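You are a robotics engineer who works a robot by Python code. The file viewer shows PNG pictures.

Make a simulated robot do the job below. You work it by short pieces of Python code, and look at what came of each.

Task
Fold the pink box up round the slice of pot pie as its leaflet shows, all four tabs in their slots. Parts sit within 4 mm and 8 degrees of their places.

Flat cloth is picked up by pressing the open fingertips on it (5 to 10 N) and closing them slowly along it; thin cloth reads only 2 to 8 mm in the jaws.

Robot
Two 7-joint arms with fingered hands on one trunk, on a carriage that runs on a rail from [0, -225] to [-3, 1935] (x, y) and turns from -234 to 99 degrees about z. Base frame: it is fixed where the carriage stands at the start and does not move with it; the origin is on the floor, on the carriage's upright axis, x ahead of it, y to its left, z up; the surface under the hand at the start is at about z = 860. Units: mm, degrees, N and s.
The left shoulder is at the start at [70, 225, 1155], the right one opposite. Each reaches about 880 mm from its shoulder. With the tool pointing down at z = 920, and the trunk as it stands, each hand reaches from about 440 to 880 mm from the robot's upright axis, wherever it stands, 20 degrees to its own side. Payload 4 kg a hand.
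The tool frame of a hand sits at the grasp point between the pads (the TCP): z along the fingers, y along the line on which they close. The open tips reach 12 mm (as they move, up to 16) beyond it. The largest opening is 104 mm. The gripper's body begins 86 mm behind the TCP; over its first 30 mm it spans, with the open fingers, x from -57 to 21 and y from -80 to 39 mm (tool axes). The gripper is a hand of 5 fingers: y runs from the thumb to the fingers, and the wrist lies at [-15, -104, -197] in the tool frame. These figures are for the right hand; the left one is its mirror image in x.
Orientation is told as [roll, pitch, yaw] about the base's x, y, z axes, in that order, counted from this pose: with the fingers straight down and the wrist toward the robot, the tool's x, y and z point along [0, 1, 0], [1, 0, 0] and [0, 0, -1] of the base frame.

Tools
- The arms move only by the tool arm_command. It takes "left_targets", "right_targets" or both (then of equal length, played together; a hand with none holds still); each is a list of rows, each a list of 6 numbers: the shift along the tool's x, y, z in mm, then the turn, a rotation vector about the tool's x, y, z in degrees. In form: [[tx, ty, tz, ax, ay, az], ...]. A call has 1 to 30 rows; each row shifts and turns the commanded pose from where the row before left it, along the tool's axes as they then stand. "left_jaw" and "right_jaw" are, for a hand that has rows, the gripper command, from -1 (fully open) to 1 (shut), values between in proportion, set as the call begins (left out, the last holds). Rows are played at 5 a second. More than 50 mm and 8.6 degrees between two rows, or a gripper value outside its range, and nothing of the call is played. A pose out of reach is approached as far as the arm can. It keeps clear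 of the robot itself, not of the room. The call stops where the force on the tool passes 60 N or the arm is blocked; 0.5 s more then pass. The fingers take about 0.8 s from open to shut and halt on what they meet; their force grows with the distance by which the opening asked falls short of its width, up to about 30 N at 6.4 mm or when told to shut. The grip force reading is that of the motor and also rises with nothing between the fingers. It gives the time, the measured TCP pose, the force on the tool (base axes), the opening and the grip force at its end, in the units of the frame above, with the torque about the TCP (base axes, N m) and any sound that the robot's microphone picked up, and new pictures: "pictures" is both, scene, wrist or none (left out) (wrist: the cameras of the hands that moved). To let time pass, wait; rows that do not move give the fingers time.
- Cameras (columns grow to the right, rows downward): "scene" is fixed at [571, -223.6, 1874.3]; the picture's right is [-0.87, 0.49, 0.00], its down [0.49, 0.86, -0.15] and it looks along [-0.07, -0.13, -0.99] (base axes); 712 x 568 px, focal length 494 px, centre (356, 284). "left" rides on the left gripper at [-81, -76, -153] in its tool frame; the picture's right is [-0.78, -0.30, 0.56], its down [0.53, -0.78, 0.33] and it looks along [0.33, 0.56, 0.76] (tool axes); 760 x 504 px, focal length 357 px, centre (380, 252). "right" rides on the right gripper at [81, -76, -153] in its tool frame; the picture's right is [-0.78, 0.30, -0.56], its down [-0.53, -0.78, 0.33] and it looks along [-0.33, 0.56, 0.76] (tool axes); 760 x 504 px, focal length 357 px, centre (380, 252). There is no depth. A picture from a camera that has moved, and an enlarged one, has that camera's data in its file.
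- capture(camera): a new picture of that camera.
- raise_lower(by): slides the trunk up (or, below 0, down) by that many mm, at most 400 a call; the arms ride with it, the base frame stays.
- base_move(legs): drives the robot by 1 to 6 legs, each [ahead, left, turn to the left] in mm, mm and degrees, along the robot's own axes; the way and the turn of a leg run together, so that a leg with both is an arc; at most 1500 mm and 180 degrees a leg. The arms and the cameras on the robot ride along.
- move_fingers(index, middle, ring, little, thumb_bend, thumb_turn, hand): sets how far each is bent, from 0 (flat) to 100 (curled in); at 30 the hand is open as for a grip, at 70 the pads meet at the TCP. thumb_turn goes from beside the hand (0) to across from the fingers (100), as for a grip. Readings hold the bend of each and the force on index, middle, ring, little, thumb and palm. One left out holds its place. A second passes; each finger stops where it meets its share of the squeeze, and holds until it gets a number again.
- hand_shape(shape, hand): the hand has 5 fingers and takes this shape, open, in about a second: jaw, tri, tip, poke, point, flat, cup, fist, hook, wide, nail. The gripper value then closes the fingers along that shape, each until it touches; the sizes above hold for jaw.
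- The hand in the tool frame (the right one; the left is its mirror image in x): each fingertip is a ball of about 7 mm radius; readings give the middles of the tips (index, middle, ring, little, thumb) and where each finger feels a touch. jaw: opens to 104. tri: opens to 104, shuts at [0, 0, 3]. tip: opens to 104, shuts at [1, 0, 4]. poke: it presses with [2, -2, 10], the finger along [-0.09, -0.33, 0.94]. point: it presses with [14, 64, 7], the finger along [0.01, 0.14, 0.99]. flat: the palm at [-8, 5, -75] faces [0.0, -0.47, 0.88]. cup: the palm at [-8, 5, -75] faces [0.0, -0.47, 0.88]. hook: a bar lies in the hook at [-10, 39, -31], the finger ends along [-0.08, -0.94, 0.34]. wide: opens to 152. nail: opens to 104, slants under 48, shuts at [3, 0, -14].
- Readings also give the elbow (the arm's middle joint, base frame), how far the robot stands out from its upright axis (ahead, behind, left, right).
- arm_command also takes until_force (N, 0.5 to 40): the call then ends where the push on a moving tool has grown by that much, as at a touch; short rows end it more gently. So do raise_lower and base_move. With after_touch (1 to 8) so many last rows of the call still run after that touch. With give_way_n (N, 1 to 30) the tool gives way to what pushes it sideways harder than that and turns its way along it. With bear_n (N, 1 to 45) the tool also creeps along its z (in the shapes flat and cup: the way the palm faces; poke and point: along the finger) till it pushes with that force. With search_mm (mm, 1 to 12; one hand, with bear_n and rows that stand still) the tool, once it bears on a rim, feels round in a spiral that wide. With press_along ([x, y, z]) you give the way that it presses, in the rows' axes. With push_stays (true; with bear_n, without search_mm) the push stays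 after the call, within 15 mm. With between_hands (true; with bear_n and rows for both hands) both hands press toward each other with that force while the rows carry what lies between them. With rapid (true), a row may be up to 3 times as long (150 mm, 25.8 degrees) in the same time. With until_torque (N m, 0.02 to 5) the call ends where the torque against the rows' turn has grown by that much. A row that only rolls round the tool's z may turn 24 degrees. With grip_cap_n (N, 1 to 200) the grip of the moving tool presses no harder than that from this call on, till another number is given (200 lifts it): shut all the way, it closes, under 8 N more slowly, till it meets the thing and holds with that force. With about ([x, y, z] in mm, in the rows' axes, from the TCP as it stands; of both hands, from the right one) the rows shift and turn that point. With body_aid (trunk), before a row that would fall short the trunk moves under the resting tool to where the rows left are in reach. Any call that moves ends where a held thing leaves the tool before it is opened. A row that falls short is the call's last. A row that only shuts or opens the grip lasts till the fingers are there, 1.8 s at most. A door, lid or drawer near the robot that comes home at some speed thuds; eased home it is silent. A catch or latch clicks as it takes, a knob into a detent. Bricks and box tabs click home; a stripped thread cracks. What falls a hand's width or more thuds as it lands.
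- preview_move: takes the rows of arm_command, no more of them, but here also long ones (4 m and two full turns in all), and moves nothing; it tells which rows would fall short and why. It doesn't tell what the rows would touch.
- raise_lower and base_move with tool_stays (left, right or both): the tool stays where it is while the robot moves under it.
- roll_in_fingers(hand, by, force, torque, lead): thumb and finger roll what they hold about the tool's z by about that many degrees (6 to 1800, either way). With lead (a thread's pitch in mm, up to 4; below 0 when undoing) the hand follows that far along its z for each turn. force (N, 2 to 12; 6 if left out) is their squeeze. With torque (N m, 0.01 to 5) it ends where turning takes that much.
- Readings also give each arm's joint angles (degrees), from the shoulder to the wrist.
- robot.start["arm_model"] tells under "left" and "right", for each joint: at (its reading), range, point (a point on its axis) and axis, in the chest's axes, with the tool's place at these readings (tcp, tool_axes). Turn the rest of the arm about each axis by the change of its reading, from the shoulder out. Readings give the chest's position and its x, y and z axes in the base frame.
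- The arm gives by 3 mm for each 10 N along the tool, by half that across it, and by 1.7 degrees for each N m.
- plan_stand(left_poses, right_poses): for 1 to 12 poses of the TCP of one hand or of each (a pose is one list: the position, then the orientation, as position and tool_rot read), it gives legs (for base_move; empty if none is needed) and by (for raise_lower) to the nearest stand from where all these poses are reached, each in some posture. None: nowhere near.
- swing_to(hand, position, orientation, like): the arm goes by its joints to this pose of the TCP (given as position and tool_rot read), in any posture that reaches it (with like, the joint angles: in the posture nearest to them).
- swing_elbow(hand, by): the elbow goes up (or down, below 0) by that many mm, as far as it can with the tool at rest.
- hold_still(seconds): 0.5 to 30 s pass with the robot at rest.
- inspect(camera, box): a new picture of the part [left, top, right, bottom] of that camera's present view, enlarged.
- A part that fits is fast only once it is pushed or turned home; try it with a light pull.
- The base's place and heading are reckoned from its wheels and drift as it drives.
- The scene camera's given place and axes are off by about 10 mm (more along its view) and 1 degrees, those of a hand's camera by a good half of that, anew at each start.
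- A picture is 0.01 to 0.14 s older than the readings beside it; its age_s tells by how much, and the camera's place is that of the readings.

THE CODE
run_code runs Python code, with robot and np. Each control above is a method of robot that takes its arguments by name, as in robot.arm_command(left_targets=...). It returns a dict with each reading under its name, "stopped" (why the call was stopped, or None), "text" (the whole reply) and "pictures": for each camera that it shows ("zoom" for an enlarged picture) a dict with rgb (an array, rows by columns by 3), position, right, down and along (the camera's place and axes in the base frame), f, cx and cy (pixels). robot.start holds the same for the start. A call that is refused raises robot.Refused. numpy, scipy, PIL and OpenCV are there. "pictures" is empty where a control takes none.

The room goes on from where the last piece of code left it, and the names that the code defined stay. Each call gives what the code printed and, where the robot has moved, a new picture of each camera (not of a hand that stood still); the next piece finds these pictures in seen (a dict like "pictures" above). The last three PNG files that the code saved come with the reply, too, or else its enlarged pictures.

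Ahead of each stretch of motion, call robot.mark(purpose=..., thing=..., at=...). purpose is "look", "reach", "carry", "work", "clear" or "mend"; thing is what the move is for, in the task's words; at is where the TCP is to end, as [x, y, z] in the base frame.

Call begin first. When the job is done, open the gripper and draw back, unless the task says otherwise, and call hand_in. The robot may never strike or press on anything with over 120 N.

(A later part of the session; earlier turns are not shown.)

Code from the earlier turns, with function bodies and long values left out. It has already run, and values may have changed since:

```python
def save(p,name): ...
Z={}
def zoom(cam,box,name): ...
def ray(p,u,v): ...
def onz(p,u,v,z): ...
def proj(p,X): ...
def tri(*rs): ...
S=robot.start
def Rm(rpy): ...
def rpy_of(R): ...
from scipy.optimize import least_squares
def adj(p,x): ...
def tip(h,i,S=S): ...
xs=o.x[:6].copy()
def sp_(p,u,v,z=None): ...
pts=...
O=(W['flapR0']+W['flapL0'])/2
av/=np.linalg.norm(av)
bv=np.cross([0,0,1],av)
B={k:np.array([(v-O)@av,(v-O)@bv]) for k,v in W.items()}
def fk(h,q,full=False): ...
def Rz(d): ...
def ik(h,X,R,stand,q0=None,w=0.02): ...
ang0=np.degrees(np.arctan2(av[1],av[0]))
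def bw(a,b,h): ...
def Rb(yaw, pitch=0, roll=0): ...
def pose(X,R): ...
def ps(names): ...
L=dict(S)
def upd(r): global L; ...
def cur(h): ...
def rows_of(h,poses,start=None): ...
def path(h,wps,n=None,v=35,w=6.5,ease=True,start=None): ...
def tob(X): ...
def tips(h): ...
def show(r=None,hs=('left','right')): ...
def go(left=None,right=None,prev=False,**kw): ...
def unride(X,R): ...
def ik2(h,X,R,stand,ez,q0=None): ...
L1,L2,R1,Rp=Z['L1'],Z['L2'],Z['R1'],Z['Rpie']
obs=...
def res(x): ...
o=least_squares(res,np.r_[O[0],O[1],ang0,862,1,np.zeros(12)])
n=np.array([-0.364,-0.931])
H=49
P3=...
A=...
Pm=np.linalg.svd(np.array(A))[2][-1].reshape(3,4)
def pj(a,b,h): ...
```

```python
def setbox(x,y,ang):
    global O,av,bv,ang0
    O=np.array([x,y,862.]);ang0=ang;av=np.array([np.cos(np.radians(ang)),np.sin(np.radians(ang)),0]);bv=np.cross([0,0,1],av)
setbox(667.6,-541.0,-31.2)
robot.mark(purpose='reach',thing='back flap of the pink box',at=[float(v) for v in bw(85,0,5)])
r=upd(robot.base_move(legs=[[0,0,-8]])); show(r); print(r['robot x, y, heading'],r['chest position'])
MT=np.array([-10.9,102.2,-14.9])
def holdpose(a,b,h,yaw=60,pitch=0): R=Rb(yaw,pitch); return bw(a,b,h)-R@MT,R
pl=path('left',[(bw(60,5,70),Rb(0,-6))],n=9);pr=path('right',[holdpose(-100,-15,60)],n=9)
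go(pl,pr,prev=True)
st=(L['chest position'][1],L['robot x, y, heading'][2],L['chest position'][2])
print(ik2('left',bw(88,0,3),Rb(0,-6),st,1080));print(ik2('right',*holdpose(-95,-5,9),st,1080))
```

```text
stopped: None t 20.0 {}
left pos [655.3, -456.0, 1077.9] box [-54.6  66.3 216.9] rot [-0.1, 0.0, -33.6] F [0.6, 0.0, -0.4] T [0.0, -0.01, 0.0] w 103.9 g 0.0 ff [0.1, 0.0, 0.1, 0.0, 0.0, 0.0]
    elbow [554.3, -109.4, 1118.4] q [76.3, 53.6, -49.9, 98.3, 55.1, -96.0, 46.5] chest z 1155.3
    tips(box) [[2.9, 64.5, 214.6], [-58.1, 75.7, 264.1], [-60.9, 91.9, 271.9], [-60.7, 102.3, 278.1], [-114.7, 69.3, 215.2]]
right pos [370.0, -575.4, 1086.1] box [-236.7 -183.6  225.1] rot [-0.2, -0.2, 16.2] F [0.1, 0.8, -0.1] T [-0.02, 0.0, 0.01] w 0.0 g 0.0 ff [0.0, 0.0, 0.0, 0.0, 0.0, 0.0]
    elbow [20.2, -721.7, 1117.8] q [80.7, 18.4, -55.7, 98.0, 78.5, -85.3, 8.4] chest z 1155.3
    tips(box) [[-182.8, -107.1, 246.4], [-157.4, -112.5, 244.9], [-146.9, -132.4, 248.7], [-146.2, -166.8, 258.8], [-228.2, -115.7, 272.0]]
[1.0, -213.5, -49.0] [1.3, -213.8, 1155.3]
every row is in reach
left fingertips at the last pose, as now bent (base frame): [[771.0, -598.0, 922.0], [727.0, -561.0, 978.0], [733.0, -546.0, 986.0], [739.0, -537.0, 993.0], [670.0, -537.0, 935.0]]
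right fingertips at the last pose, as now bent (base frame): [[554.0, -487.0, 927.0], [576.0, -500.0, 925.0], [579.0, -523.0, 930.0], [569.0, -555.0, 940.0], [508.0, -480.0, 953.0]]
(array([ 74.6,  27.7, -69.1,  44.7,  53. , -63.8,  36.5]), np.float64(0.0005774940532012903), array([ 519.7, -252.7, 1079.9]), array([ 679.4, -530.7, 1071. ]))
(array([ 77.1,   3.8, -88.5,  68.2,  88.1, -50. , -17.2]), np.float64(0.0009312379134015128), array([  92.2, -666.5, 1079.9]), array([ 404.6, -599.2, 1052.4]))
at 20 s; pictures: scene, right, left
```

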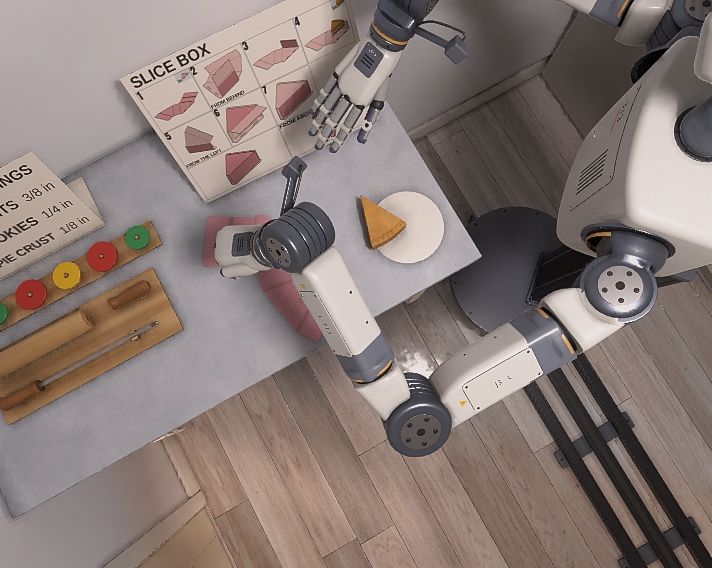

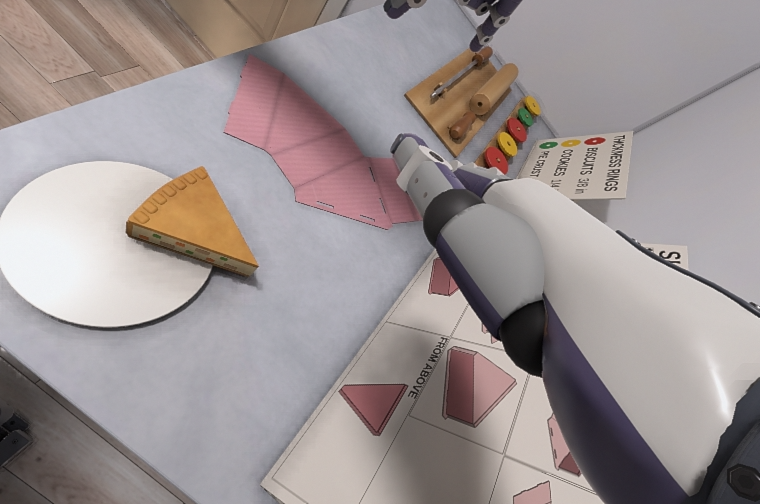

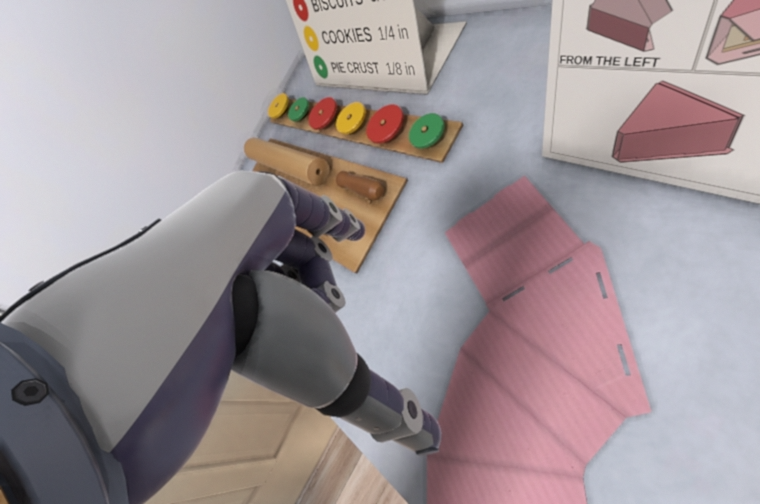

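```python
zoom('left',[430,160,690,430],'L3')
pl=path('left',[(bw(50,12,90),Rb(0,-4)),(bw(85,0,28),Rb(0,-6))],n=10);pr=path('right',[holdpose(-108,-25,100,58),holdpose(-95,-5,28)],n=10)
r=go(pl,pr,left_jaw=0.25); print(r['left_fingertips'],r['left_bend'])
zoom('left',[300,230,490,356],'L4')
```

```text
stopped: None t 22.4 {"left joints allow a turn about the tool's z of": [50.0, -40.0], "right joints allow a turn about the tool's z of": [100.0, -50.0]}
left pos [739.3, -586.7, 887.6] box [85.  -1.9 26.6] rot [0.1, 6.2, -31.2] F [0.3, 0.8, -0.2] T [-0.01, 0.01, 0.03] w 38.7 g 0.1 ff [0.0, 0.0, 0.0, 0.0, 0.0, 0.1]
    elbow [517.5, -253.5, 1069.8] q [71.6, 27.3, -56.4, 47.9, 44.2, -70.5, 34.0] chest z 1156.1
    tips(box) [[112.8, -4.6, 37.7], [86.2, 7.1, 74.0], [83.6, 23.2, 82.1], [84.0, 34.9, 89.2], [60.4, -2.6, 44.7]]
right pos [486.6, -534.7, 873.5] box [-158.1  -88.4   12.5] rot [0.0, -0.1, 28.9] F [-0.3, -0.7, 0.4] T [0.0, 0.02, -0.03] w 0.0 g 0.0 ff [0.1, 0.0, 0.1, 0.0, 0.0, 0.0]
    elbow [90.9, -645.0, 1025.2] q [66.2, 1.4, -68.2, 69.8, 71.2, -64.4, -18.6] chest z 1156.1
    tips(box) [[-122.2, -1.9, 33.7], [-96.3, -1.6, 32.1], [-81.6, -18.7, 35.8], [-74.5, -51.7, 45.4], [-164.5, -20.3, 59.4]]
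[[-2.6, 26.4, -14.0], [9.1, -3.9, -47.2], [25.2, -7.4, -55.0], [37.0, -7.8, -62.1], [-0.6, -26.4, -15.3]] [65.0, 93.0, 95.0, 96.0, 44.0, 100.0]
at 22 s; pictures: scene, right, left, L3.png, L4.png
```

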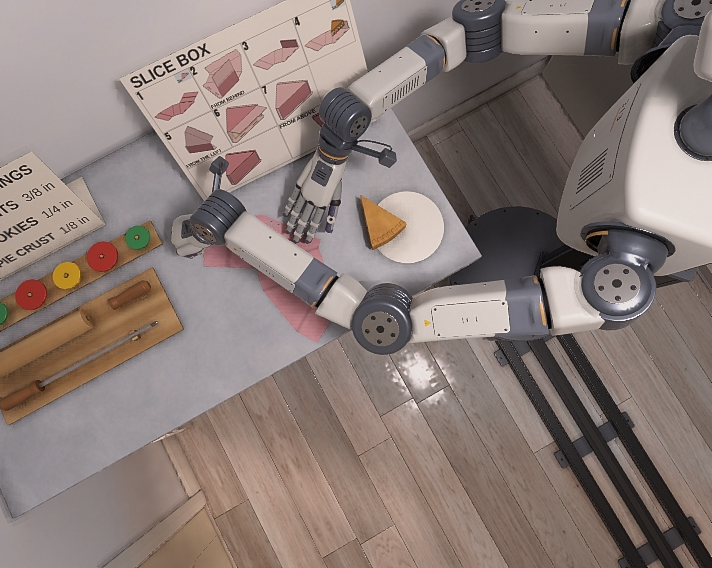

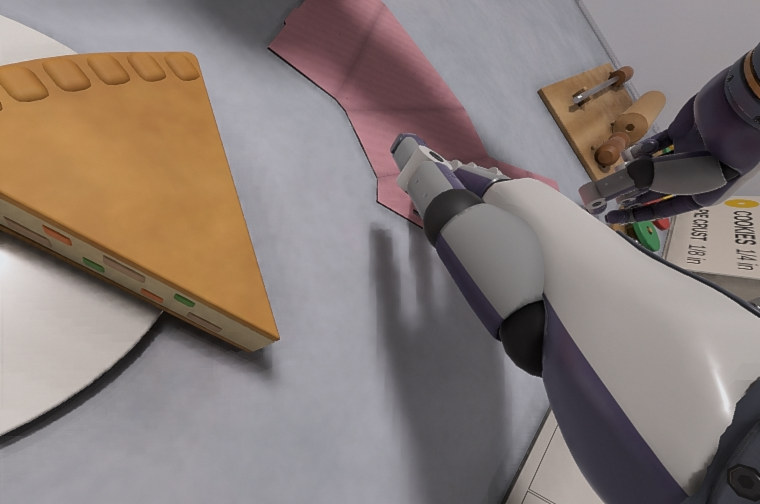

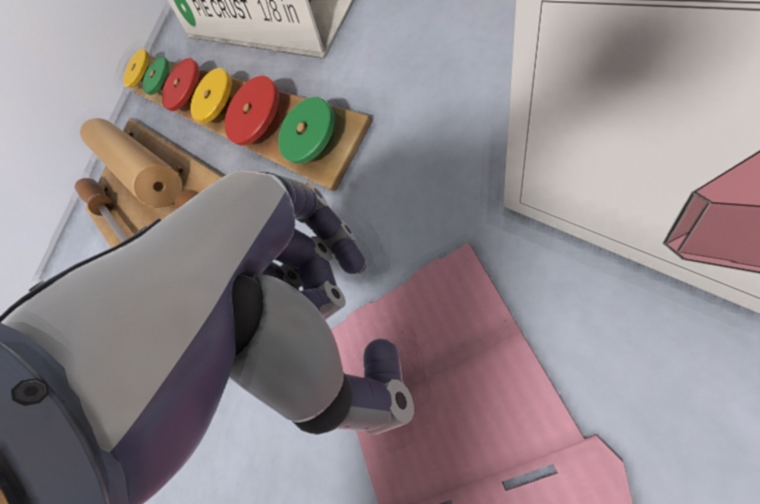

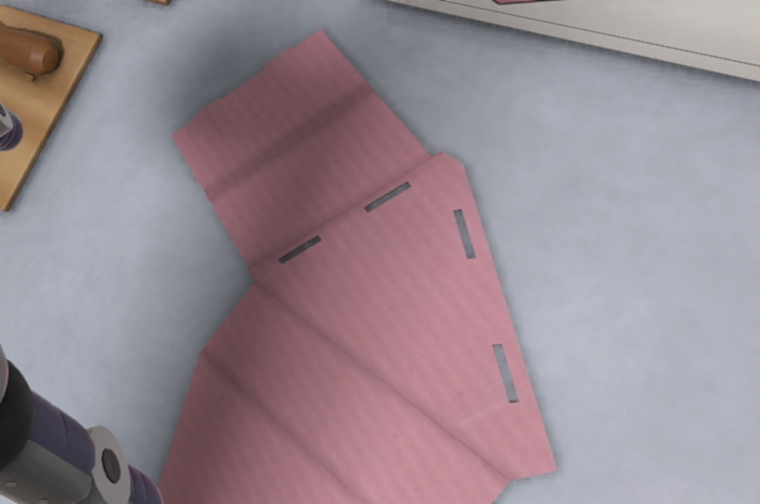

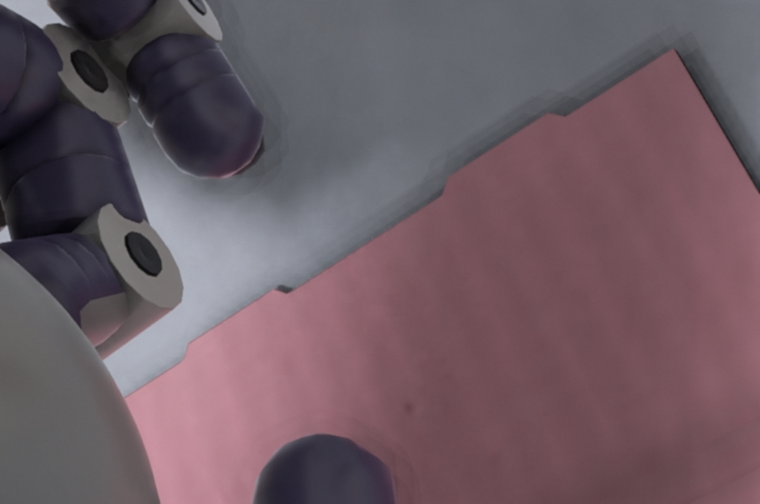

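```python
L3,L4=Z['L3'],Z['L4']
print(proj(L4,tips('left')[0]),proj(L4,tips('left')[4]))
def camfix(p,h,x):  # mount error x given in the tool frame of hand h; p carries the tool's axes at the time
    Rt=p['Rt'];return adj(p,np.r_[Rt@x[:3],Rt@x[3:]])
CR={'left':np.array([[-0.78,-0.30,0.56],[0.53,-0.78,0.33],[0.33,0.56,0.76]]),'right':np.array([[-0.78,0.30,-0.56],[-0.53,-0.78,0.33],[-0.33,0.56,0.76]])}
for h in CR:
    p=S['pictures'][h];CR[h]=np.array([p['right'],p['down'],p['along']])@Rm(S[h+'_tool_rot'])
def tag(p,h): p['Rt']=np.array([p['right'],p['down'],p['along']]).T@CR[h];return p
lf=dict(seen['left'])
for p in [L1,L2,L3,L4,lf]: tag(p,'left')
obsA=[o_ for o_ in obs if o_[1] is not R1]
obsB=[('endR',L3,322,30),('endL',L3,172,135),('hingeR',L3,444,152),('baseC',L3,464,165),('flapR0',L3,430,157),('sideB',L3,254,283),('lidB',L3,203,350),('tipR',L3,556,469),('tipL',L3,512,481),
('endR',L4,675,49),('tab1a',L4,549,114),('tab1b',L4,447,178),('tab2a',L4,275,289),('tab2b',L4,188,343),('hingeR',lf,596,435),('flapR0',lf,584,438),('baseC',lf,626,462)]
ftl=[(L4,210,124,tips('left')[0]),(L4,324,503,tips('left')[4])]
def res(x):
    r=[]
    for ob,xx in ((obsA,x[11:14]),(obsB,x[:3])):
        c,s=np.cos(np.radians(xx[2])),np.sin(np.radians(xx[2]))
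        for k,p,u,v in ob:
            a,b=B[k]*x[4];X=np.array([xx[0]+c*a-s*b,xx[1]+s*a+c*b,x[3]])
            r+=list((onz(camfix(p,'left',x[5:11]),u,v,x[3])-X)[:2]/0.6)
    for p,u,v,X in ftl: r+=list((onz(camfix(p,'left',x[5:11]),u,v,X[2])-X)[:2]/1.2)
    r+=list(x[5:8]/0.35)+list(x[8:11]/3.5)+[(x[3]-862)/4,(x[4]-1)/0.015]+list((x[11:14]-x[:3])/[2,2,0.3])
    return r
o=least_squares(res,np.r_[O[0],O[1],ang0,862,1,np.zeros(6),O[0],O[1],ang0]); print(np.round(o.x,2).tolist(),np.round(o.fun,1))
XL=o.x[5:11].copy()
```

```text
[215.8 155.7] [314.9 541.8]
[667.69, -540.82, -31.41, 859.13, 1.01, 0.04, 0.42, 0.13, 1.35, -3.37, 1.57, 668.23, -540.61, -31.33] [-0.1 -0.7 -0.9 -0.2  0.1 -0.3  1.  -1.5  0.4  0.6 -0.3  1.1  0.  -0.7
 -1.1  0.9  0.4 -0.7  0.5 -0.5 -0.6  1.5  0.6  0.4 -1.1 -0.  -0.  -1.3
 -1.4  0.   0.9 -1.   1.5  0.8  0.9  1.8 -1.2 -0.4  0.6  0.2 -0.4  0.4
  0.4 -0.  -0.2  0.3 -0.1 -0.3 -0.   0.8  0.2  0.1  0.1  0.7 -0.1  0.1
 -0.  -2.1  0.9  0.3 -0.6 -0.6  0.1  1.2  0.4  0.4 -1.   0.4 -0.7  0.8
  0.3  0.1  0.3]
at 22 s; pictures: none, as the robot has not moved
```

```python
setbox(667.7,-540.8,-31.4); ZT=858.
for k in B: B[k]=B[k]*1.01
robot.mark(purpose='reach',thing='floor of the pink box, to hold it down',at=[float(v) for v in holdpose(-95,-5,8)[0]])
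r=go(right=path('right',[holdpose(-95,-5,-2)],n=7,ease=False),until_force=3)
r=upd(robot.arm_command(right_targets=[[0]*6]*4,bear_n=8,push_stays=True,press_along=[0,0,1])); show(r,['right']); print(r['right_fingertips'])
IT=np.array([-2.6,26.4,-14.0])
def ipose(a,b,h,pitch=-6,yaw=0,T=None): R=Rb(yaw,pitch); return bw(a,b,h)-R@(IT if T is None else T),R
robot.mark(purpose='reach',thing='back flap of the pink box',at=[float(v) for v in ipose(117,0,8)[0]])
r=go(path('left',[ipose(117,0,0)],n=8,ease=False),until_force=2); print(r['left_fingertips'])
zoom('left',[300,210,490,336],'L5')
```

```text
stopped: stopped in row 7 (right hand): the force on the tool changed by as much as was asked; the commanded pose now lies on the row's line, as far along as the tool got t 24.6 {'right_touch': [None, [-11.2, 106.7, -14.9], None, None, None], "right joints allow a turn about the tool's z of": [100.0, -40.0], 'stopped in row 7 (right hand)': "the force on the tool changed by as much as was asked; the commanded pose now lies on the row's line, as far along as the tool got"}
right pos [490.6, -535.9, 846.8] box [-153.7  -88.1  -11.2] rot [0.0, -0.5, 28.7] F [1.2, 0.3, 0.6] T [0.04, -0.14, 0.04] w 0.0 g 0.0 ff [0.0, 1.3, 0.1, 0.0, 0.1, 0.0]
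    elbow [86.2, -641.1, 1012.0] q [63.9, 0.8, -68.6, 67.3, 70.4, -61.9, -21.1] chest z 1156.1
    tips(box) [[-117.8, -0.6, 11.6], [-90.8, -1.1, 9.0], [-77.3, -18.5, 12.8], [-70.0, -51.1, 23.4], [-160.3, -20.3, 36.1]]
stopped: None t 25.9 {'left_mean force': [0.03, 0.26, -0.25], 'right_mean force': [-0.72, -0.38, 4.08], 'right_still pressing with': 8, 'right_touch': [[10.9, 93.7, -16.2], [-10.5, 106.9, -15.8], None, None, None], "right joints allow a turn about the tool's z of": [100.0, -40.0]}
right pos [490.1, -536.8, 844.6] box [-153.7  -89.1  -13.4] rot [-0.2, -1.3, 28.8] F [-1.0, -0.7, 5.2] T [0.22, -0.47, -0.02] w 0.0 g 0.1 ff [0.7, 4.4, 0.0, 0.1, 0.1, 0.0]
    elbow [84.0, -639.6, 1009.8] q [63.3, 1.0, -68.5, 67.5, 70.2, -61.1, -21.4] chest z 1156.5
    tips(box) [[-116.7, -2.0, 10.7], [-91.2, -1.6, 9.8], [-77.6, -19.7, 12.0], [-70.9, -54.3, 21.3], [-160.8, -21.8, 34.5]]
[[11.1, 94.5, -22.0], [-10.8, 107.5, -20.7], [-31.6, 98.6, -23.1], [-54.6, 72.1, -32.9], [39.5, 55.9, -46.8]]
stopped: stopped in row 8 (left hand): the force on the tool changed by as much as was asked; the commanded pose now lies on the row's line, as far along as the tool got t 28.2 {'left_touch': [[-5.1, 22.9, -6.1], None, None, None, None], 'right_still pressing with': 8, 'right_touch': [None, [-11.1, 107.1, -16.0], None, None, None], "left joints allow a turn about the tool's z of": [40.0, -40.0], 'stopped in row 8 (left hand)': "the force on the tool changed by as much as was asked; the commanded pose now lies on the row's line, as far along as the tool got"}
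left pos [744.6, -586.5, 856.3] box [89.4  1.1 -1.7] rot [0.0, 5.8, -31.4] F [1.2, 0.6, 1.1] T [-0.04, -0.05, 0.0] w 38.8 g 0.2 ff [1.4, 0.1, 0.0, 0.0, 0.0, 0.1]
    elbow [514.0, -260.4, 1055.8] q [69.4, 26.1, -56.0, 44.3, 43.3, -66.0, 32.8] chest z 1155.8
    tips(box) [[117.7, 0.5, 9.8], [90.3, 10.2, 45.7], [87.6, 26.3, 53.8], [88.0, 38.1, 60.9], [64.7, 0.5, 16.2]]
[[-0.6, 26.9, -14.3], [9.1, -3.9, -47.2], [25.2, -7.4, -55.0], [37.0, -7.8, -62.1], [-0.6, -26.4, -15.3]]
at 28 s; pictures: scene, right, left, L5.png
```

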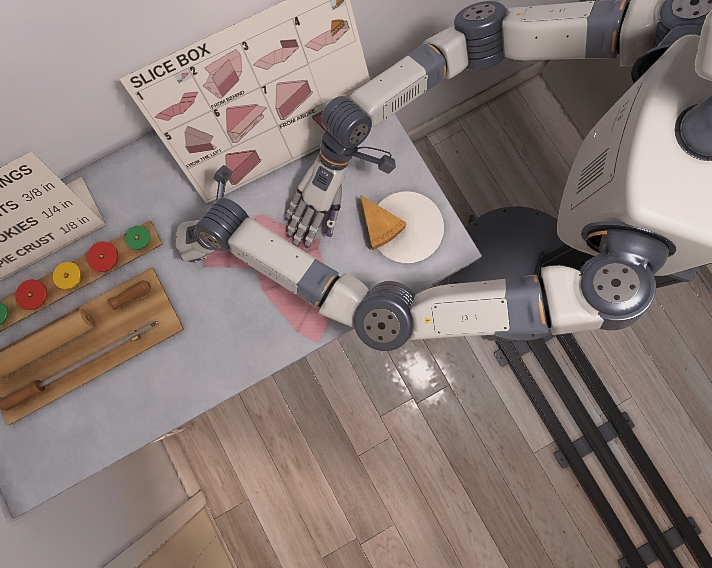

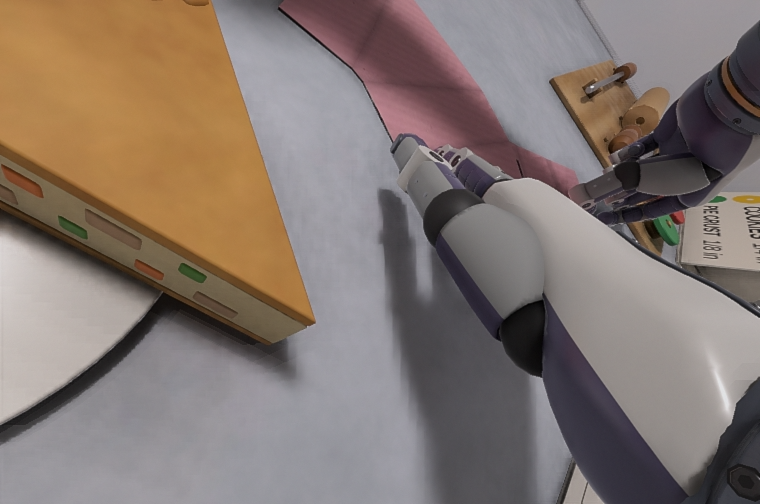

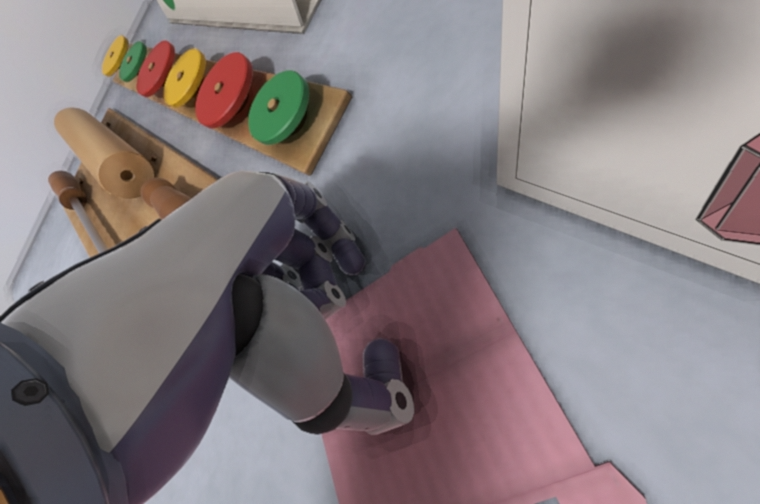

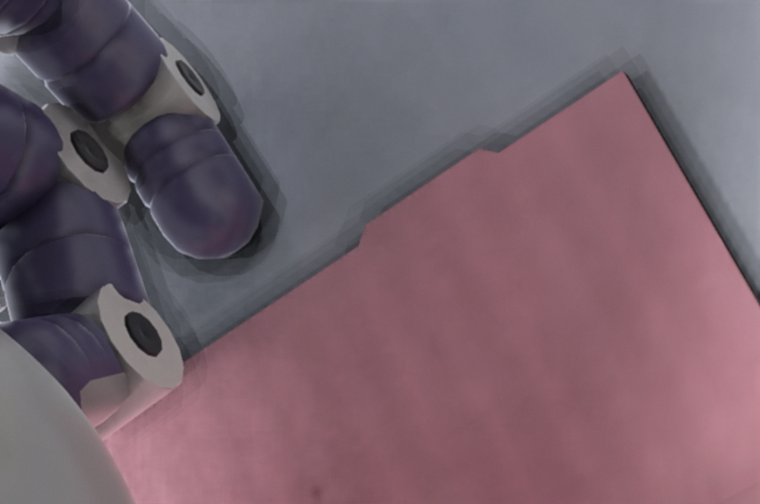

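```python
ZT=860.
robot.mark(purpose='work',thing='back flap of the pink box',at=[float(v) for v in cur('left')[0]-12*av])
P,R=cur('left')
r=go([(P-av*d,R) for d in np.arange(1,7)*2.0],bear_n=2.5,press_along=[float(v) for v in R.T@np.array([0,0,-1.])]); print(r['left_fingertips']); show(None,['right'])
zoom('left',[300,210,490,336],'L5')
```

```text
stopped: None t 30.1 {'left_touch': [[-1.1, 23.8, -7.0], None, None, None, None], 'right_still pressing with': 8, 'right_touch': [None, [-10.9, 106.3, -15.0], None, None, None], "left joints allow a turn about the tool's z of": [50.0, -50.0]}
left pos [734.5, -581.4, 857.4] box [78.2  0.1 -2.6] rot [-0.1, 5.7, -31.5] F [2.7, -2.0, 3.8] T [-0.05, -0.08, -0.01] w 41.2 g 0.1 ff [5.8, 0.0, 0.1, 0.0, 0.0, 0.1]
    elbow [513.1, -244.9, 1052.4] q [67.7, 28.3, -55.9, 49.9, 42.8, -67.8, 35.4] chest z 1155.8
    tips(box) [[107.9, -0.4, 8.7], [79.0, 9.3, 44.7], [76.3, 25.4, 52.8], [76.6, 37.3, 59.9], [53.4, -0.4, 15.2]]
[[-0.5, 28.5, -14.2], [9.1, -3.9, -47.2], [25.2, -7.4, -55.0], [37.0, -7.8, -62.1], [-0.6, -26.4, -15.3]]
right pos [491.8, -535.7, 843.1] box [-152.8  -87.3  -16.9] rot [-0.3, -1.9, 28.6] F [-0.9, -0.5, 9.3] T [0.42, -0.88, -0.05] w 0.0 g 0.1 ff [0.0, 9.1, 0.1, 0.0, 0.0, 0.0]
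    elbow [84.4, -640.6, 1007.9] q [62.9, 1.1, -68.3, 67.6, 70.1, -60.3, -21.5] chest z 1155.8
    tips(box) [[-116.2, 1.4, 11.7], [-91.7, -1.5, 6.6], [-76.6, -18.4, 9.6], [-69.9, -50.7, 18.6], [-160.1, -20.4, 31.5]]
at 30 s; pictures: scene, left, L5.png
```

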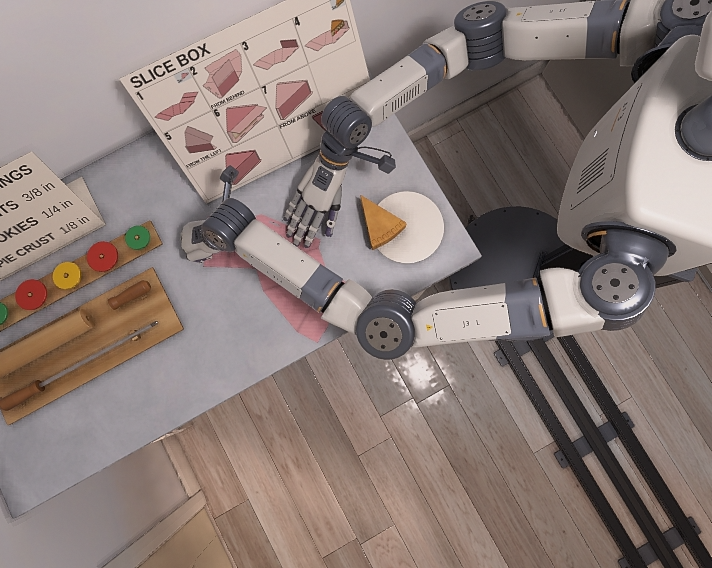

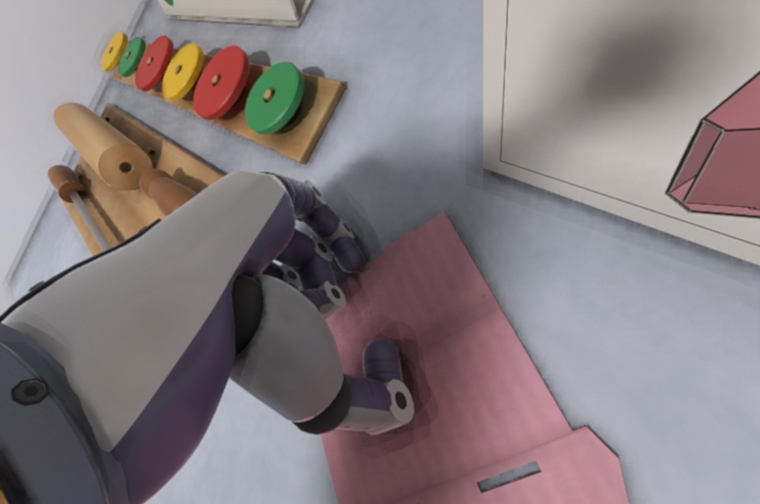

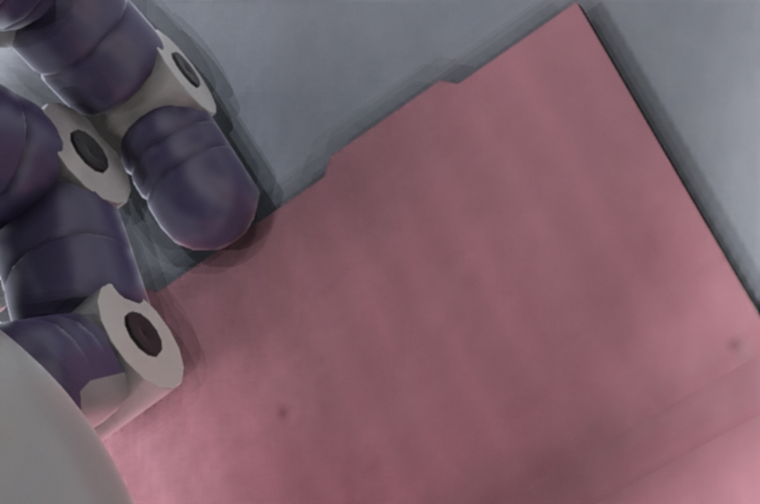

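```python
P,R=cur('left')
def arcd(th,r0=103.,dr=0.): t=np.radians(th); return av*((r0-dr)*np.cos(t)-r0)+np.array([0,0,(r0-dr)*np.sin(t)])
robot.mark(purpose='work',thing='back flap of the pink box',at=[float(v) for v in P+arcd(16)])
P0=P.copy()
r=go([(P+arcd(t,dr=d),R) for t,d in [(1.2,0.4),(3,0.8),(5.5,1),(8.5,1),(12,1),(16,1)]]); print(r['left_fingertips']); show(None,['right'])
zoom('left',[300,180,600,380],'L5')
```

```text
stopped: None t 31.8 {'left_touch': [[4.0, 22.7, -6.6], None, None, None, None], 'right_still pressing with': 8, 'right_touch': [None, [-10.0, 105.8, -14.7], None, None, None], "left joints allow a turn about the tool's z of": [50.0, -50.0]}
left pos [732.7, -576.7, 880.8] box [74.2  3.2 20.8] rot [0.0, 6.0, -31.5] F [3.2, -2.5, 1.4] T [0.01, -0.01, 0.0] w 39.9 g 0.0 ff [4.6, 0.0, 0.0, 0.0, 0.1, 0.0]
    elbow [519.8, -238.8, 1057.0] q [68.9, 29.6, -55.1, 53.2, 43.3, -71.4, 35.7] chest z 1156.7
    tips(box) [[102.1, 1.3, 31.8], [75.3, 12.3, 68.1], [72.6, 28.4, 76.3], [73.0, 40.2, 83.4], [48.1, 2.0, 39.0]]
[[-1.9, 26.6, -13.9], [9.1, -3.9, -47.2], [25.2, -7.4, -55.0], [37.0, -7.8, -62.1], [-1.3, -27.8, -15.4]]
right pos [491.4, -534.6, 844.1] box [-153.7  -86.6  -15.9] rot [-0.2, -1.9, 28.8] F [-0.6, 0.6, 9.5] T [0.38, -0.87, 0.1] w 0.0 g 0.0 ff [0.1, 9.1, 0.1, 0.0, 0.1, 0.0]
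    elbow [84.4, -640.6, 1007.9] q [62.9, 1.1, -68.3, 67.7, 70.2, -60.4, -21.6] chest z 1156.7
    tips(box) [[-117.4, 2.2, 12.7], [-92.9, -0.5, 6.1], [-77.8, -17.4, 10.6], [-70.9, -50.8, 19.3], [-161.1, -19.7, 32.6]]
at 32 s; pictures: scene, left, L5.png
```

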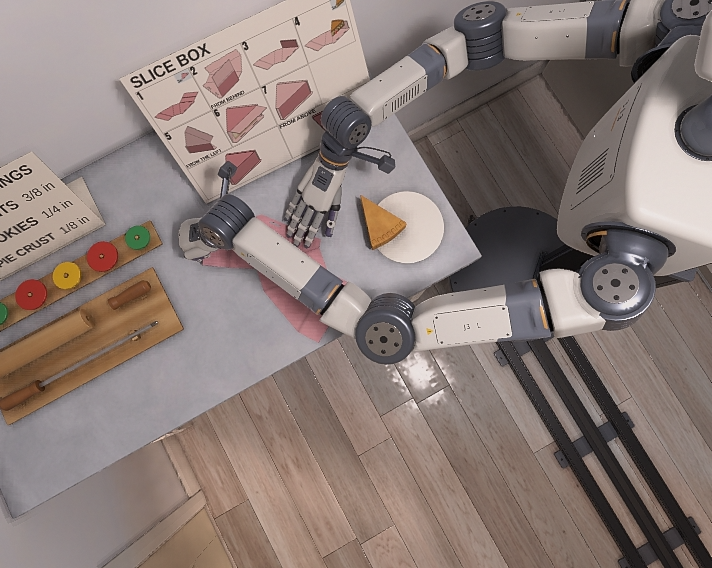

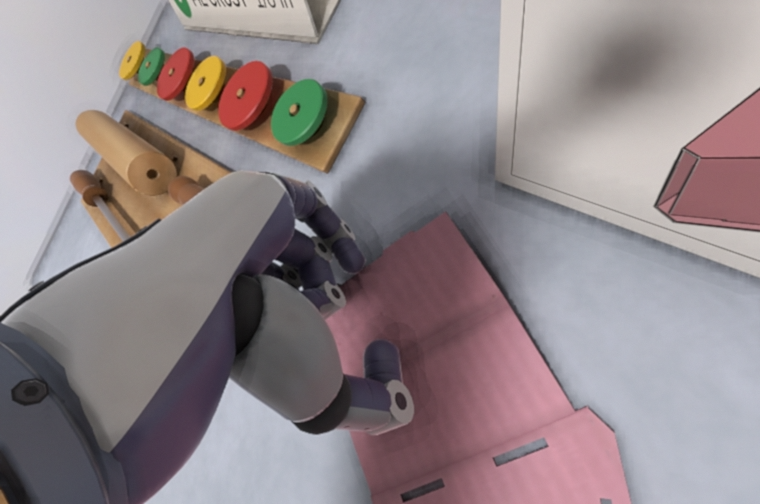

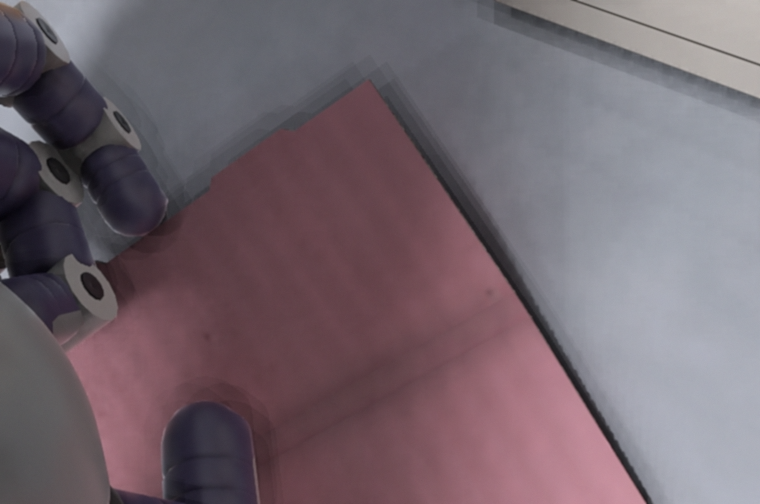

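```python
def onb(p,u,v,b,h='left'):
    if h=='left': p=camfix(tag(dict(p),'left'),'left',XL)
    o_,d=ray(p,u,v);t=(b-(o_-bw(0,0,0))@bv)/(d@bv);return tob(o_+t*d)
def onh(p,u,v,hh,h='left'):
    if h=='left': p=camfix(tag(dict(p),'left'),'left',XL)
    return tob(onz(p,u,v,ZT+hh))
p=Z['L5']
for uv in [(371,80),(513,291),(528,314),(645,497)]: print(onb(p,*uv,-55.1))
p=seen['left']
for uv in [(585,406),(616,432),(576,411),(494,457),(544,439),(401,494)]: print(onh(p,*uv,1.5))
```

```text
[ 94.2 -55.1  32.6]
[ 51.9 -55.1  15.1]
[ 47.4 -55.1  13.8]
[ 13.7 -55.1   6.7]
[ -0.2 -58.7   1.5]
[-12.  -63.4   1.5]
[ -0.6 -54.6   1.5]
[ -5.  -13.6   1.5]
[ -5.6 -37.3   1.5]
[-5.2 38.7  1.5]
at 32 s; pictures: none, as the robot has not moved
```

```python
NT=np.array([-1.9,22.7,-6.6])
def nailb(): P,R=cur('left'); return tob(P+R@NT)
def polar(): n_=nailb(); return np.hypot(n_[0],n_[2]-1.5),np.degrees(np.arctan2(n_[2]-1.5,n_[0])),n_[1]
def npose(r_,th,pitch,b): t=np.radians(th); return ipose(r_*np.cos(t),b,1.5+r_*np.sin(t),pitch,0,NT)
r0,t0,b0=polar();print(r0,t0,b0)
ps_=[npose(r0-0.8*s,t0+(55-t0)*s,-6+12*s,b0) for s in [0.06,0.17,0.3,0.44,0.58,0.72,0.85,0.95,1,1,1]]
robot.mark(purpose='work',thing='back wall of the pink box',at=[float(v) for v in npose(99,90,18,b0)[0]])
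r=go(ps_); print(polar(),tob(bw(0,0,0)+r['left_mean force']),r['left_fingertips'][0]); show(None,['right'])
```

```text
100.23867602058155 13.553378027504138 1.2825493433398105
stopped: None t 34.9 {'left_mean force': [-0.12, -0.12, -0.08], 'right_mean force': [-0.86, 0.35, 8.3], 'right_still pressing with': 8, 'right_touch': [None, [-9.7, 106.0, -14.5], None, None, None], "left joints allow a turn about the tool's z of": [100.0, -90.0]}
left pos [696.2, -558.9, 935.3] box [33.8 -0.6 75.3] rot [0.2, -5.9, -31.3] F [0.3, -0.1, 0.9] T [0.01, 0.01, -0.02] w 39.4 g 0.0 ff [0.1, 0.1, 0.0, 0.1, 0.0, 0.0]
    elbow [534.9, -176.8, 1049.0] q [64.2, 40.0, -54.1, 81.3, 34.7, -76.2, 49.8] chest z 1156.7
    tips(box) [[58.8, -2.5, 91.9], [25.0, 8.3, 121.9], [20.7, 24.4, 129.3], [19.5, 36.2, 136.4], [4.8, -2.1, 87.0]]
(np.float64(99.68033362726509), np.float64(56.05456896974131), np.float64(-2.4852925204572447)) [-0.  -0.2 -0.1] [-1.9, 26.6, -13.9]
right pos [491.3, -534.8, 844.5] box [-153.7  -86.8  -15.5] rot [-0.2, -1.8, 28.8] F [-0.2, 0.1, 7.8] T [0.34, -0.77, 0.03] w 0.0 g 0.0 ff [0.0, 7.9, 0.0, 0.1, 0.1, 0.1]
    elbow [87.6, -639.9, 1012.8] q [63.0, 1.0, -68.3, 67.5, 70.2, -60.6, -21.7] chest z 1156.7
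    tips(box) [[-117.3, 2.0, 13.0], [-92.8, -0.7, 6.3], [-77.7, -17.6, 10.8], [-72.0, -52.0, 17.8], [-161.1, -19.9, 32.9]]
at 35 s; pictures: scene, left
```

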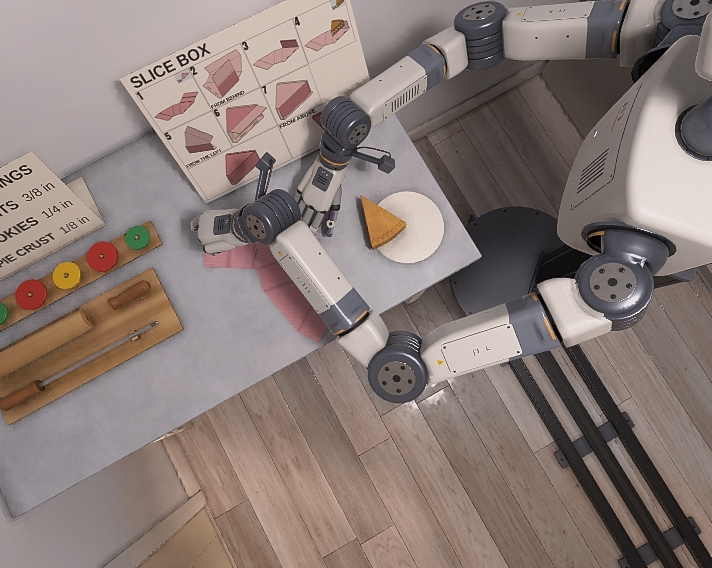

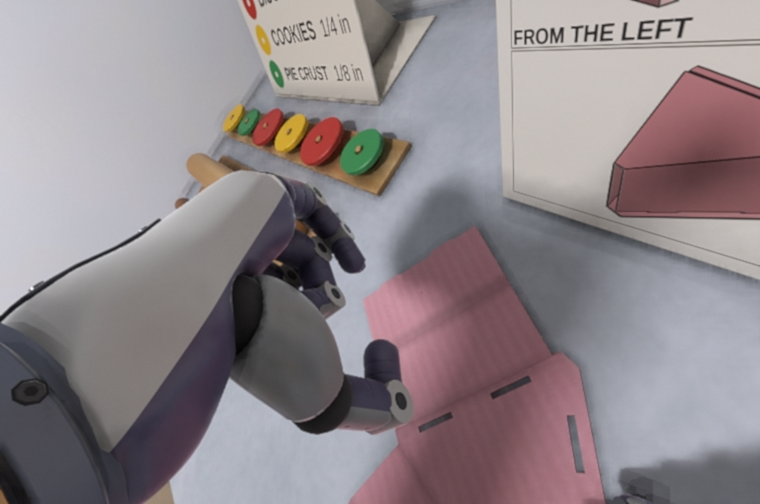

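```python
zoom('left',[340,210,620,450],'L6'); zoom('scene',[190,195,310,290],'S6')
```

```text
at 35 s; pictures: L6.png, S6.png
```

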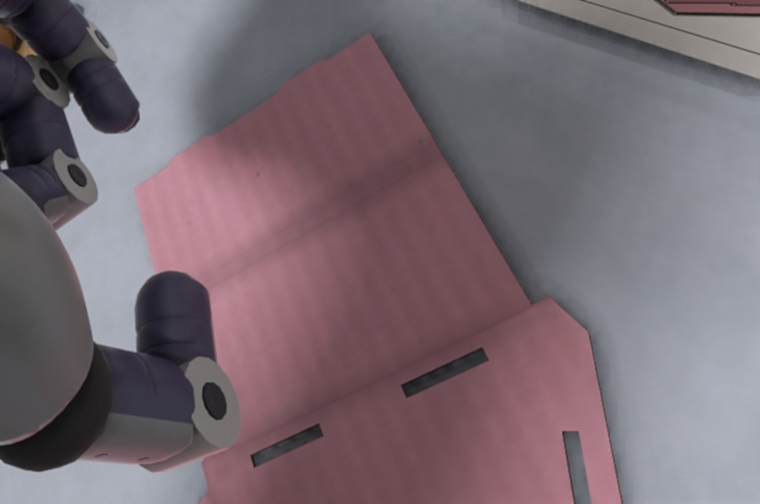

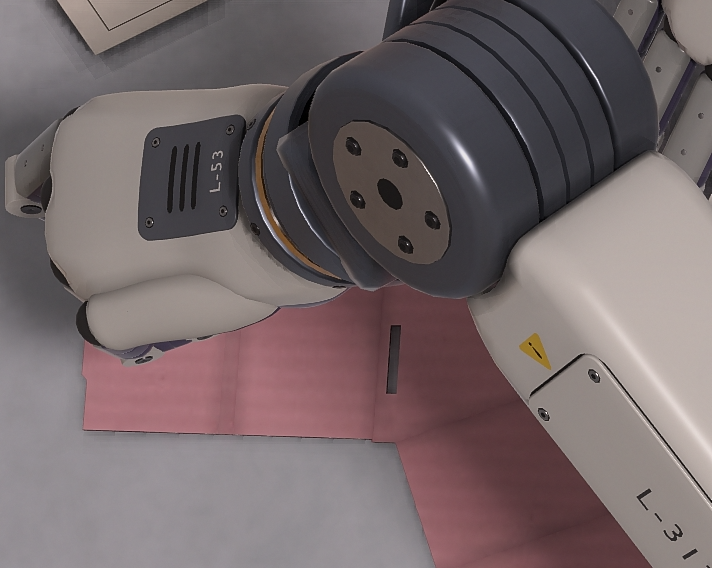

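```python
import cv2
def res(x):
    r=[]
    for k,(p,u,v) in pts.items(): r+=list((onz(adj(p,x),u,v,861.5)-bw(*B[k],1.5))[:2]/0.5)
    return r+list((x[:3]-xs[:3])/0.2)+list((x[3:]-xs[3:])/8)
o=least_squares(res,xs);XS=o.x.copy();print(np.round(XS,2).tolist(),np.std(o.fun))
def fixL(p): return camfix(tag(dict(p),'left'),'left',XL)
def fixS(p): return adj(p,XS)
def chain(phi,d1,d2):
    P=[np.array([0,1.5])];a=0
    for l,d in zip([49.1,6.9,47.6],[phi,d1,d2]):
        a+=d;P.append(P[-1]+l*np.array([np.cos(np.radians(a)),np.sin(np.radians(a))]))
    return P
def flap_pt(k,ang):
    c=chain(*ang);i={'flapR0':0,'flapL0':0,'c1R':1,'c1L':1,'c2R':2,'c2L':2,'endR':3,'endL':3}[k];return np.array([c[i][0],-55.2 if 'R' in k else 55.2,c[i][1]])
def fitflap(ob,x0=(10,0,0),same=True):
    def res(x):
        r=[];c,s=np.cos(np.radians(x[2])),np.sin(np.radians(x[2]))
        ang=(x[3],x[4],x[4] if same else x[5])
        for k,p,u,v in ob:
            q=flap_pt(k,ang) if k in ('flapR0','flapL0','c1R','c1L','c2R','c2L','endR','endL') else np.r_[B[k],1.5]
            X=bw(x[0]+c*q[0]-s*q[1],x[1]+s*q[0]+c*q[1],q[2]);o_,d=ray(p,u,v);r+=list(np.cross(X-o_,d))
        return r+[x[0]*0.05,x[1]*0.05,x[2]*0.05,(x[5]-x[4])*0.002]
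    o=least_squares(res,np.r_[0,0,0,x0]);print('shift',o.x[:3],'angles',o.x[3:],'rms',np.round(np.std(o.fun),2));return o.x
p=fixL(Z['L6']);q=fixS(Z['S6'])
x=fitflap([('endR',p,370,33),('endL',p,135,188),('c1R',p,443,157),('flapR0',p,532,305),('hingeR',p,549,297),('baseC',p,588,331),('sideB',p,208,494),('endL',q,83,430),('c1L',q,236,436),('flapL0',q,372,440),('sideB',q,397,443)])
print(chain(x[3],x[4],x[4]))
```

```text
[-0.22, -0.73, 0.2, 10.31, 3.67, 18.44] 0.13049030034252546
shift [-1.3  0.6  0.2] angles [-1.8  1.1  1.1] rms 0.47
[array([0. , 1.5]), array([49.1, -0.1]), array([56. , -0.2]), array([103.6,   0.1])]
at 35 s; pictures: none, as the robot has not moved
```

```python
o_=bw(-1.3,0.6,0);setbox(o_[0],o_[1],ang0+0.1)
robot.mark(purpose='mend',thing='back flap of the pink box',at=[float(v) for v in ipose(114,0,8)[0]])
r=go(path('left',[ipose(104,0,40),ipose(115,0,15)],n=5))
r=go(path('left',[ipose(115,0,3)],n=4,ease=False),until_force=2)
P,R=cur('left');d=nailb()[0]-101.8;print(nailb(),d)
r=go([(P-av*s,R) for s in np.linspace(0,d+1.0,7)[1:]],bear_n=2.5,press_along=[float(v) for v in R.T@np.array([0,0,-1.])],grip_cap_n=5); print(r['left_fingertips'],nailb()); show(None,['right'])
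zoom('left',[300,210,490,336],'L5')
```

```text
stopped: None t 36.5 {'right_still pressing with': 8, 'right_touch': [None, [-11.1, 106.4, -15.0], None, None, None], "left joints allow a turn about the tool's z of": [40.0, -40.0]}
left pos [743.8, -580.7, 863.1] box [87.1  4.8  3.1] rot [-0.4, 6.0, -31.5] F [0.4, -1.0, 0.5] T [0.01, 0.01, 0.0] w 38.6 g 0.1 ff [0.1, 0.1, 0.0, 0.0, 0.0, 0.1]
    elbow [514.6, -251.6, 1053.3] q [68.6, 27.1, -53.6, 46.5, 42.6, -67.7, 32.3] chest z 1156.7
    tips(box) [[115.0, 2.9, 14.2], [88.1, 14.3, 50.4], [85.5, 30.4, 58.4], [85.9, 42.3, 65.4], [61.6, 4.8, 21.2]]
stopped: stopped in row 4 (left hand): the force on the tool changed by as much as was asked; the commanded pose now lies on the row's line, as far along as the tool got t 37.9 {'left_touch': [[-4.7, 23.4, -7.1], None, None, None, None], 'right_still pressing with': 8, 'right_touch': [None, [-11.4, 106.5, -14.8], None, None, None], "left joints allow a turn about the tool's z of": [40.0, -40.0], 'stopped in row 4 (left hand)': "the force on the tool changed by as much as was asked; the commanded pose now lies on the row's line, as far along as the tool got"}
left pos [744.6, -583.6, 855.2] box [89.2  2.8 -4.8] rot [0.2, 5.8, -31.5] F [-0.1, -0.1, 1.2] T [-0.01, 0.02, 0.03] w 38.6 g 0.1 ff [0.7, 0.0, 0.0, 0.0, 0.0, 0.0]
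    elbow [513.5, -258.9, 1049.9] q [68.3, 26.3, -53.9, 45.5, 41.7, -66.9, 32.6] chest z 1156.2
    tips(box) [[117.1, 0.7, 6.3], [90.2, 11.7, 42.6], [87.5, 27.8, 50.8], [87.9, 39.6, 57.9], [63.7, 2.6, 13.2]]
[112.5   0.8  -0.5] 10.685487944186633
stopped: None t 39.7 {'left_touch': [[-1.6, 25.1, -6.8], None, None, None, None], 'right_still pressing with': 8, 'right_touch': [None, [-9.9, 105.3, -14.5], None, None, None], "left joints allow a turn about the tool's z of": [50.0, -50.0]}
left pos [734.4, -578.6, 857.1] box [77.9  1.8 -2.9] rot [0.2, 5.6, -31.4] F [3.7, -1.5, 4.4] T [-0.07, -0.07, 0.0] w 42.0 g 0.0 ff [6.5, 0.0, 0.0, 0.0, 0.0, 0.0]
    elbow [512.8, -239.7, 1045.1] q [66.6, 28.4, -53.8, 51.1, 41.1, -68.7, 35.2] chest z 1156.2
    tips(box) [[107.8, 0.9, 8.4], [78.7, 10.7, 44.5], [76.0, 26.8, 52.6], [76.3, 38.5, 59.8], [52.4, 1.5, 15.0]]
[[-0.7, 28.6, -14.2], [9.1, -3.9, -47.2], [25.2, -7.4, -55.0], [37.0, -7.8, -62.1], [-0.2, -27.2, -15.3]] [101.2  -0.2   1.4]
right pos [491.0, -535.0, 844.3] box [-152.7  -87.4  -15.7] rot [-0.2, -1.7, 28.8] F [-0.5, 0.6, 7.9] T [0.36, -0.76, 0.02] w 0.0 g 0.0 ff [0.0, 7.7, 0.0, 0.0, 0.0, 0.0]
    elbow [85.8, -641.1, 1009.2] q [63.0, 1.0, -68.3, 67.5, 70.2, -60.6, -21.6] chest z 1156.2
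    tips(box) [[-116.2, 1.4, 12.6], [-91.6, -1.0, 6.8], [-76.6, -18.3, 10.4], [-69.5, -52.4, 20.2], [-159.9, -20.4, 32.6]]
at 40 s; pictures: scene, left, L5.png
```

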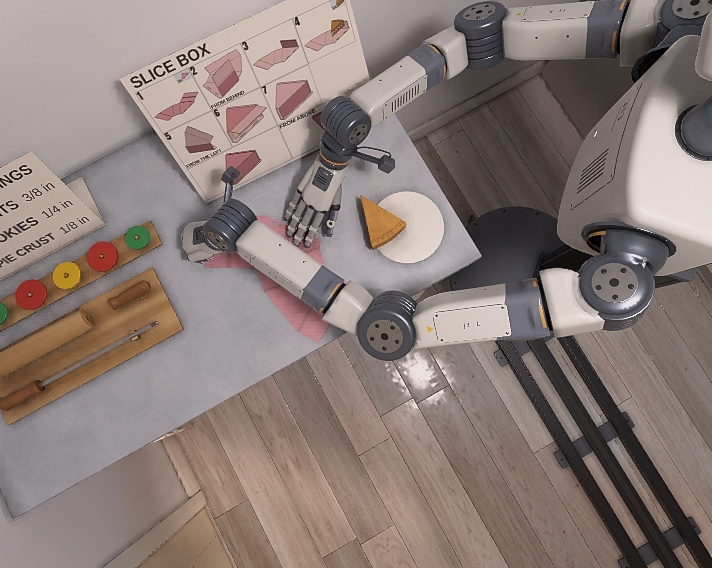

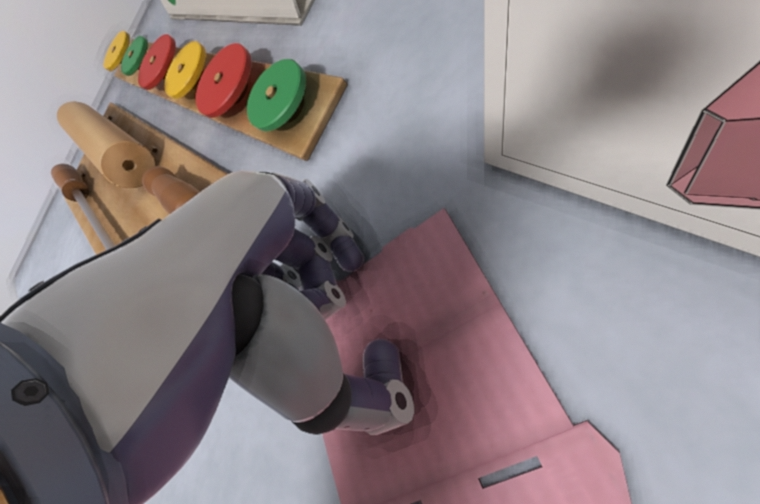

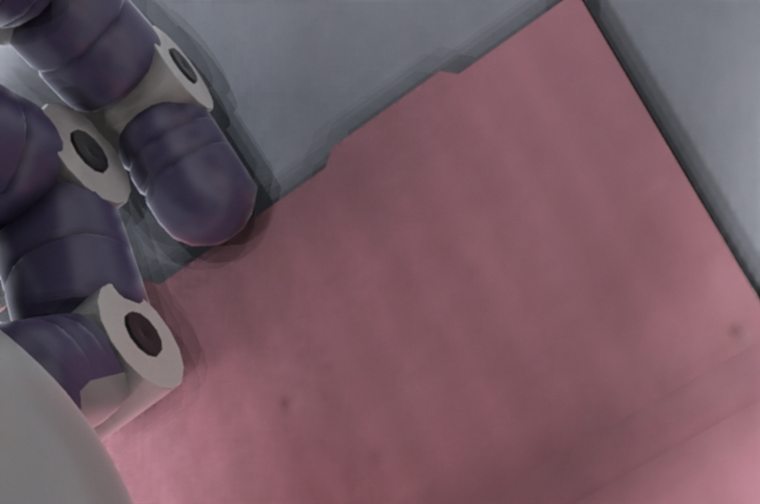

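```python
def fb(h='left',key='_contact_force'): F=np.array(L[h+key]); return np.array([F@av,F@bv,F[2]])
def arcseg(t1,n,N=5,dr=0.):
    P,R=cur('left');r0,t0,b0=polar();t0=max(t0,0)
    def pt(t,r_): return av*r_*np.cos(np.radians(t))+np.array([0,0,r_*np.sin(np.radians(t))])
    w=np.ones(n);w[0]=w[-1]=0.6;s=np.cumsum(w)/w.sum()
    ps_=[(P+pt(t0+(t1-t0)*k,r0-dr*k)-pt(t0,r0),R) for k in s]
    dirn=-pt((t0+t1)/2,1.)
    r=upd(robot.arm_command(left_targets=rows_of('left',ps_),bear_n=N,press_along=[float(v) for v in R.T@dirn]))
    print(r['stopped'],'polar',np.round(polar(),1),'F',fb(),'ff',r['left_finger forces'][0],r.get('left_touch'),r['left_fingertips'][0],'hold',tob(tips('right')[1]),r['right_finger forces'][1])
    return r
robot.mark(purpose='work',thing='back wall of the pink box',at=[float(v) for v in npose(99,90,-6,0)[0]])
for t1 in [20,40]:
    r=arcseg(t1,10,dr=0.7)
    if r['left_finger forces'][0]<2 or polar()[0]<94: break
zoom('left',[300,180,640,480],'L5')
```

```text
None polar [99.8 18.8  0.7] F [3.6 0.8 0.3] ff 3.1 [[-3.5, 21.6, -6.5], None, None, None, None] [-2.1, 24.9, -15.3] hold [-92.6   0.1   6.9] 7.7
None polar [86.5 42.4  0.2] F [0.3 0.7 0.5] ff 0.1 None [-2.4, 26.0, -14.6] hold [-92.7   0.1   7. ] 7.7
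at 45 s; pictures: scene, left, L5.png
```

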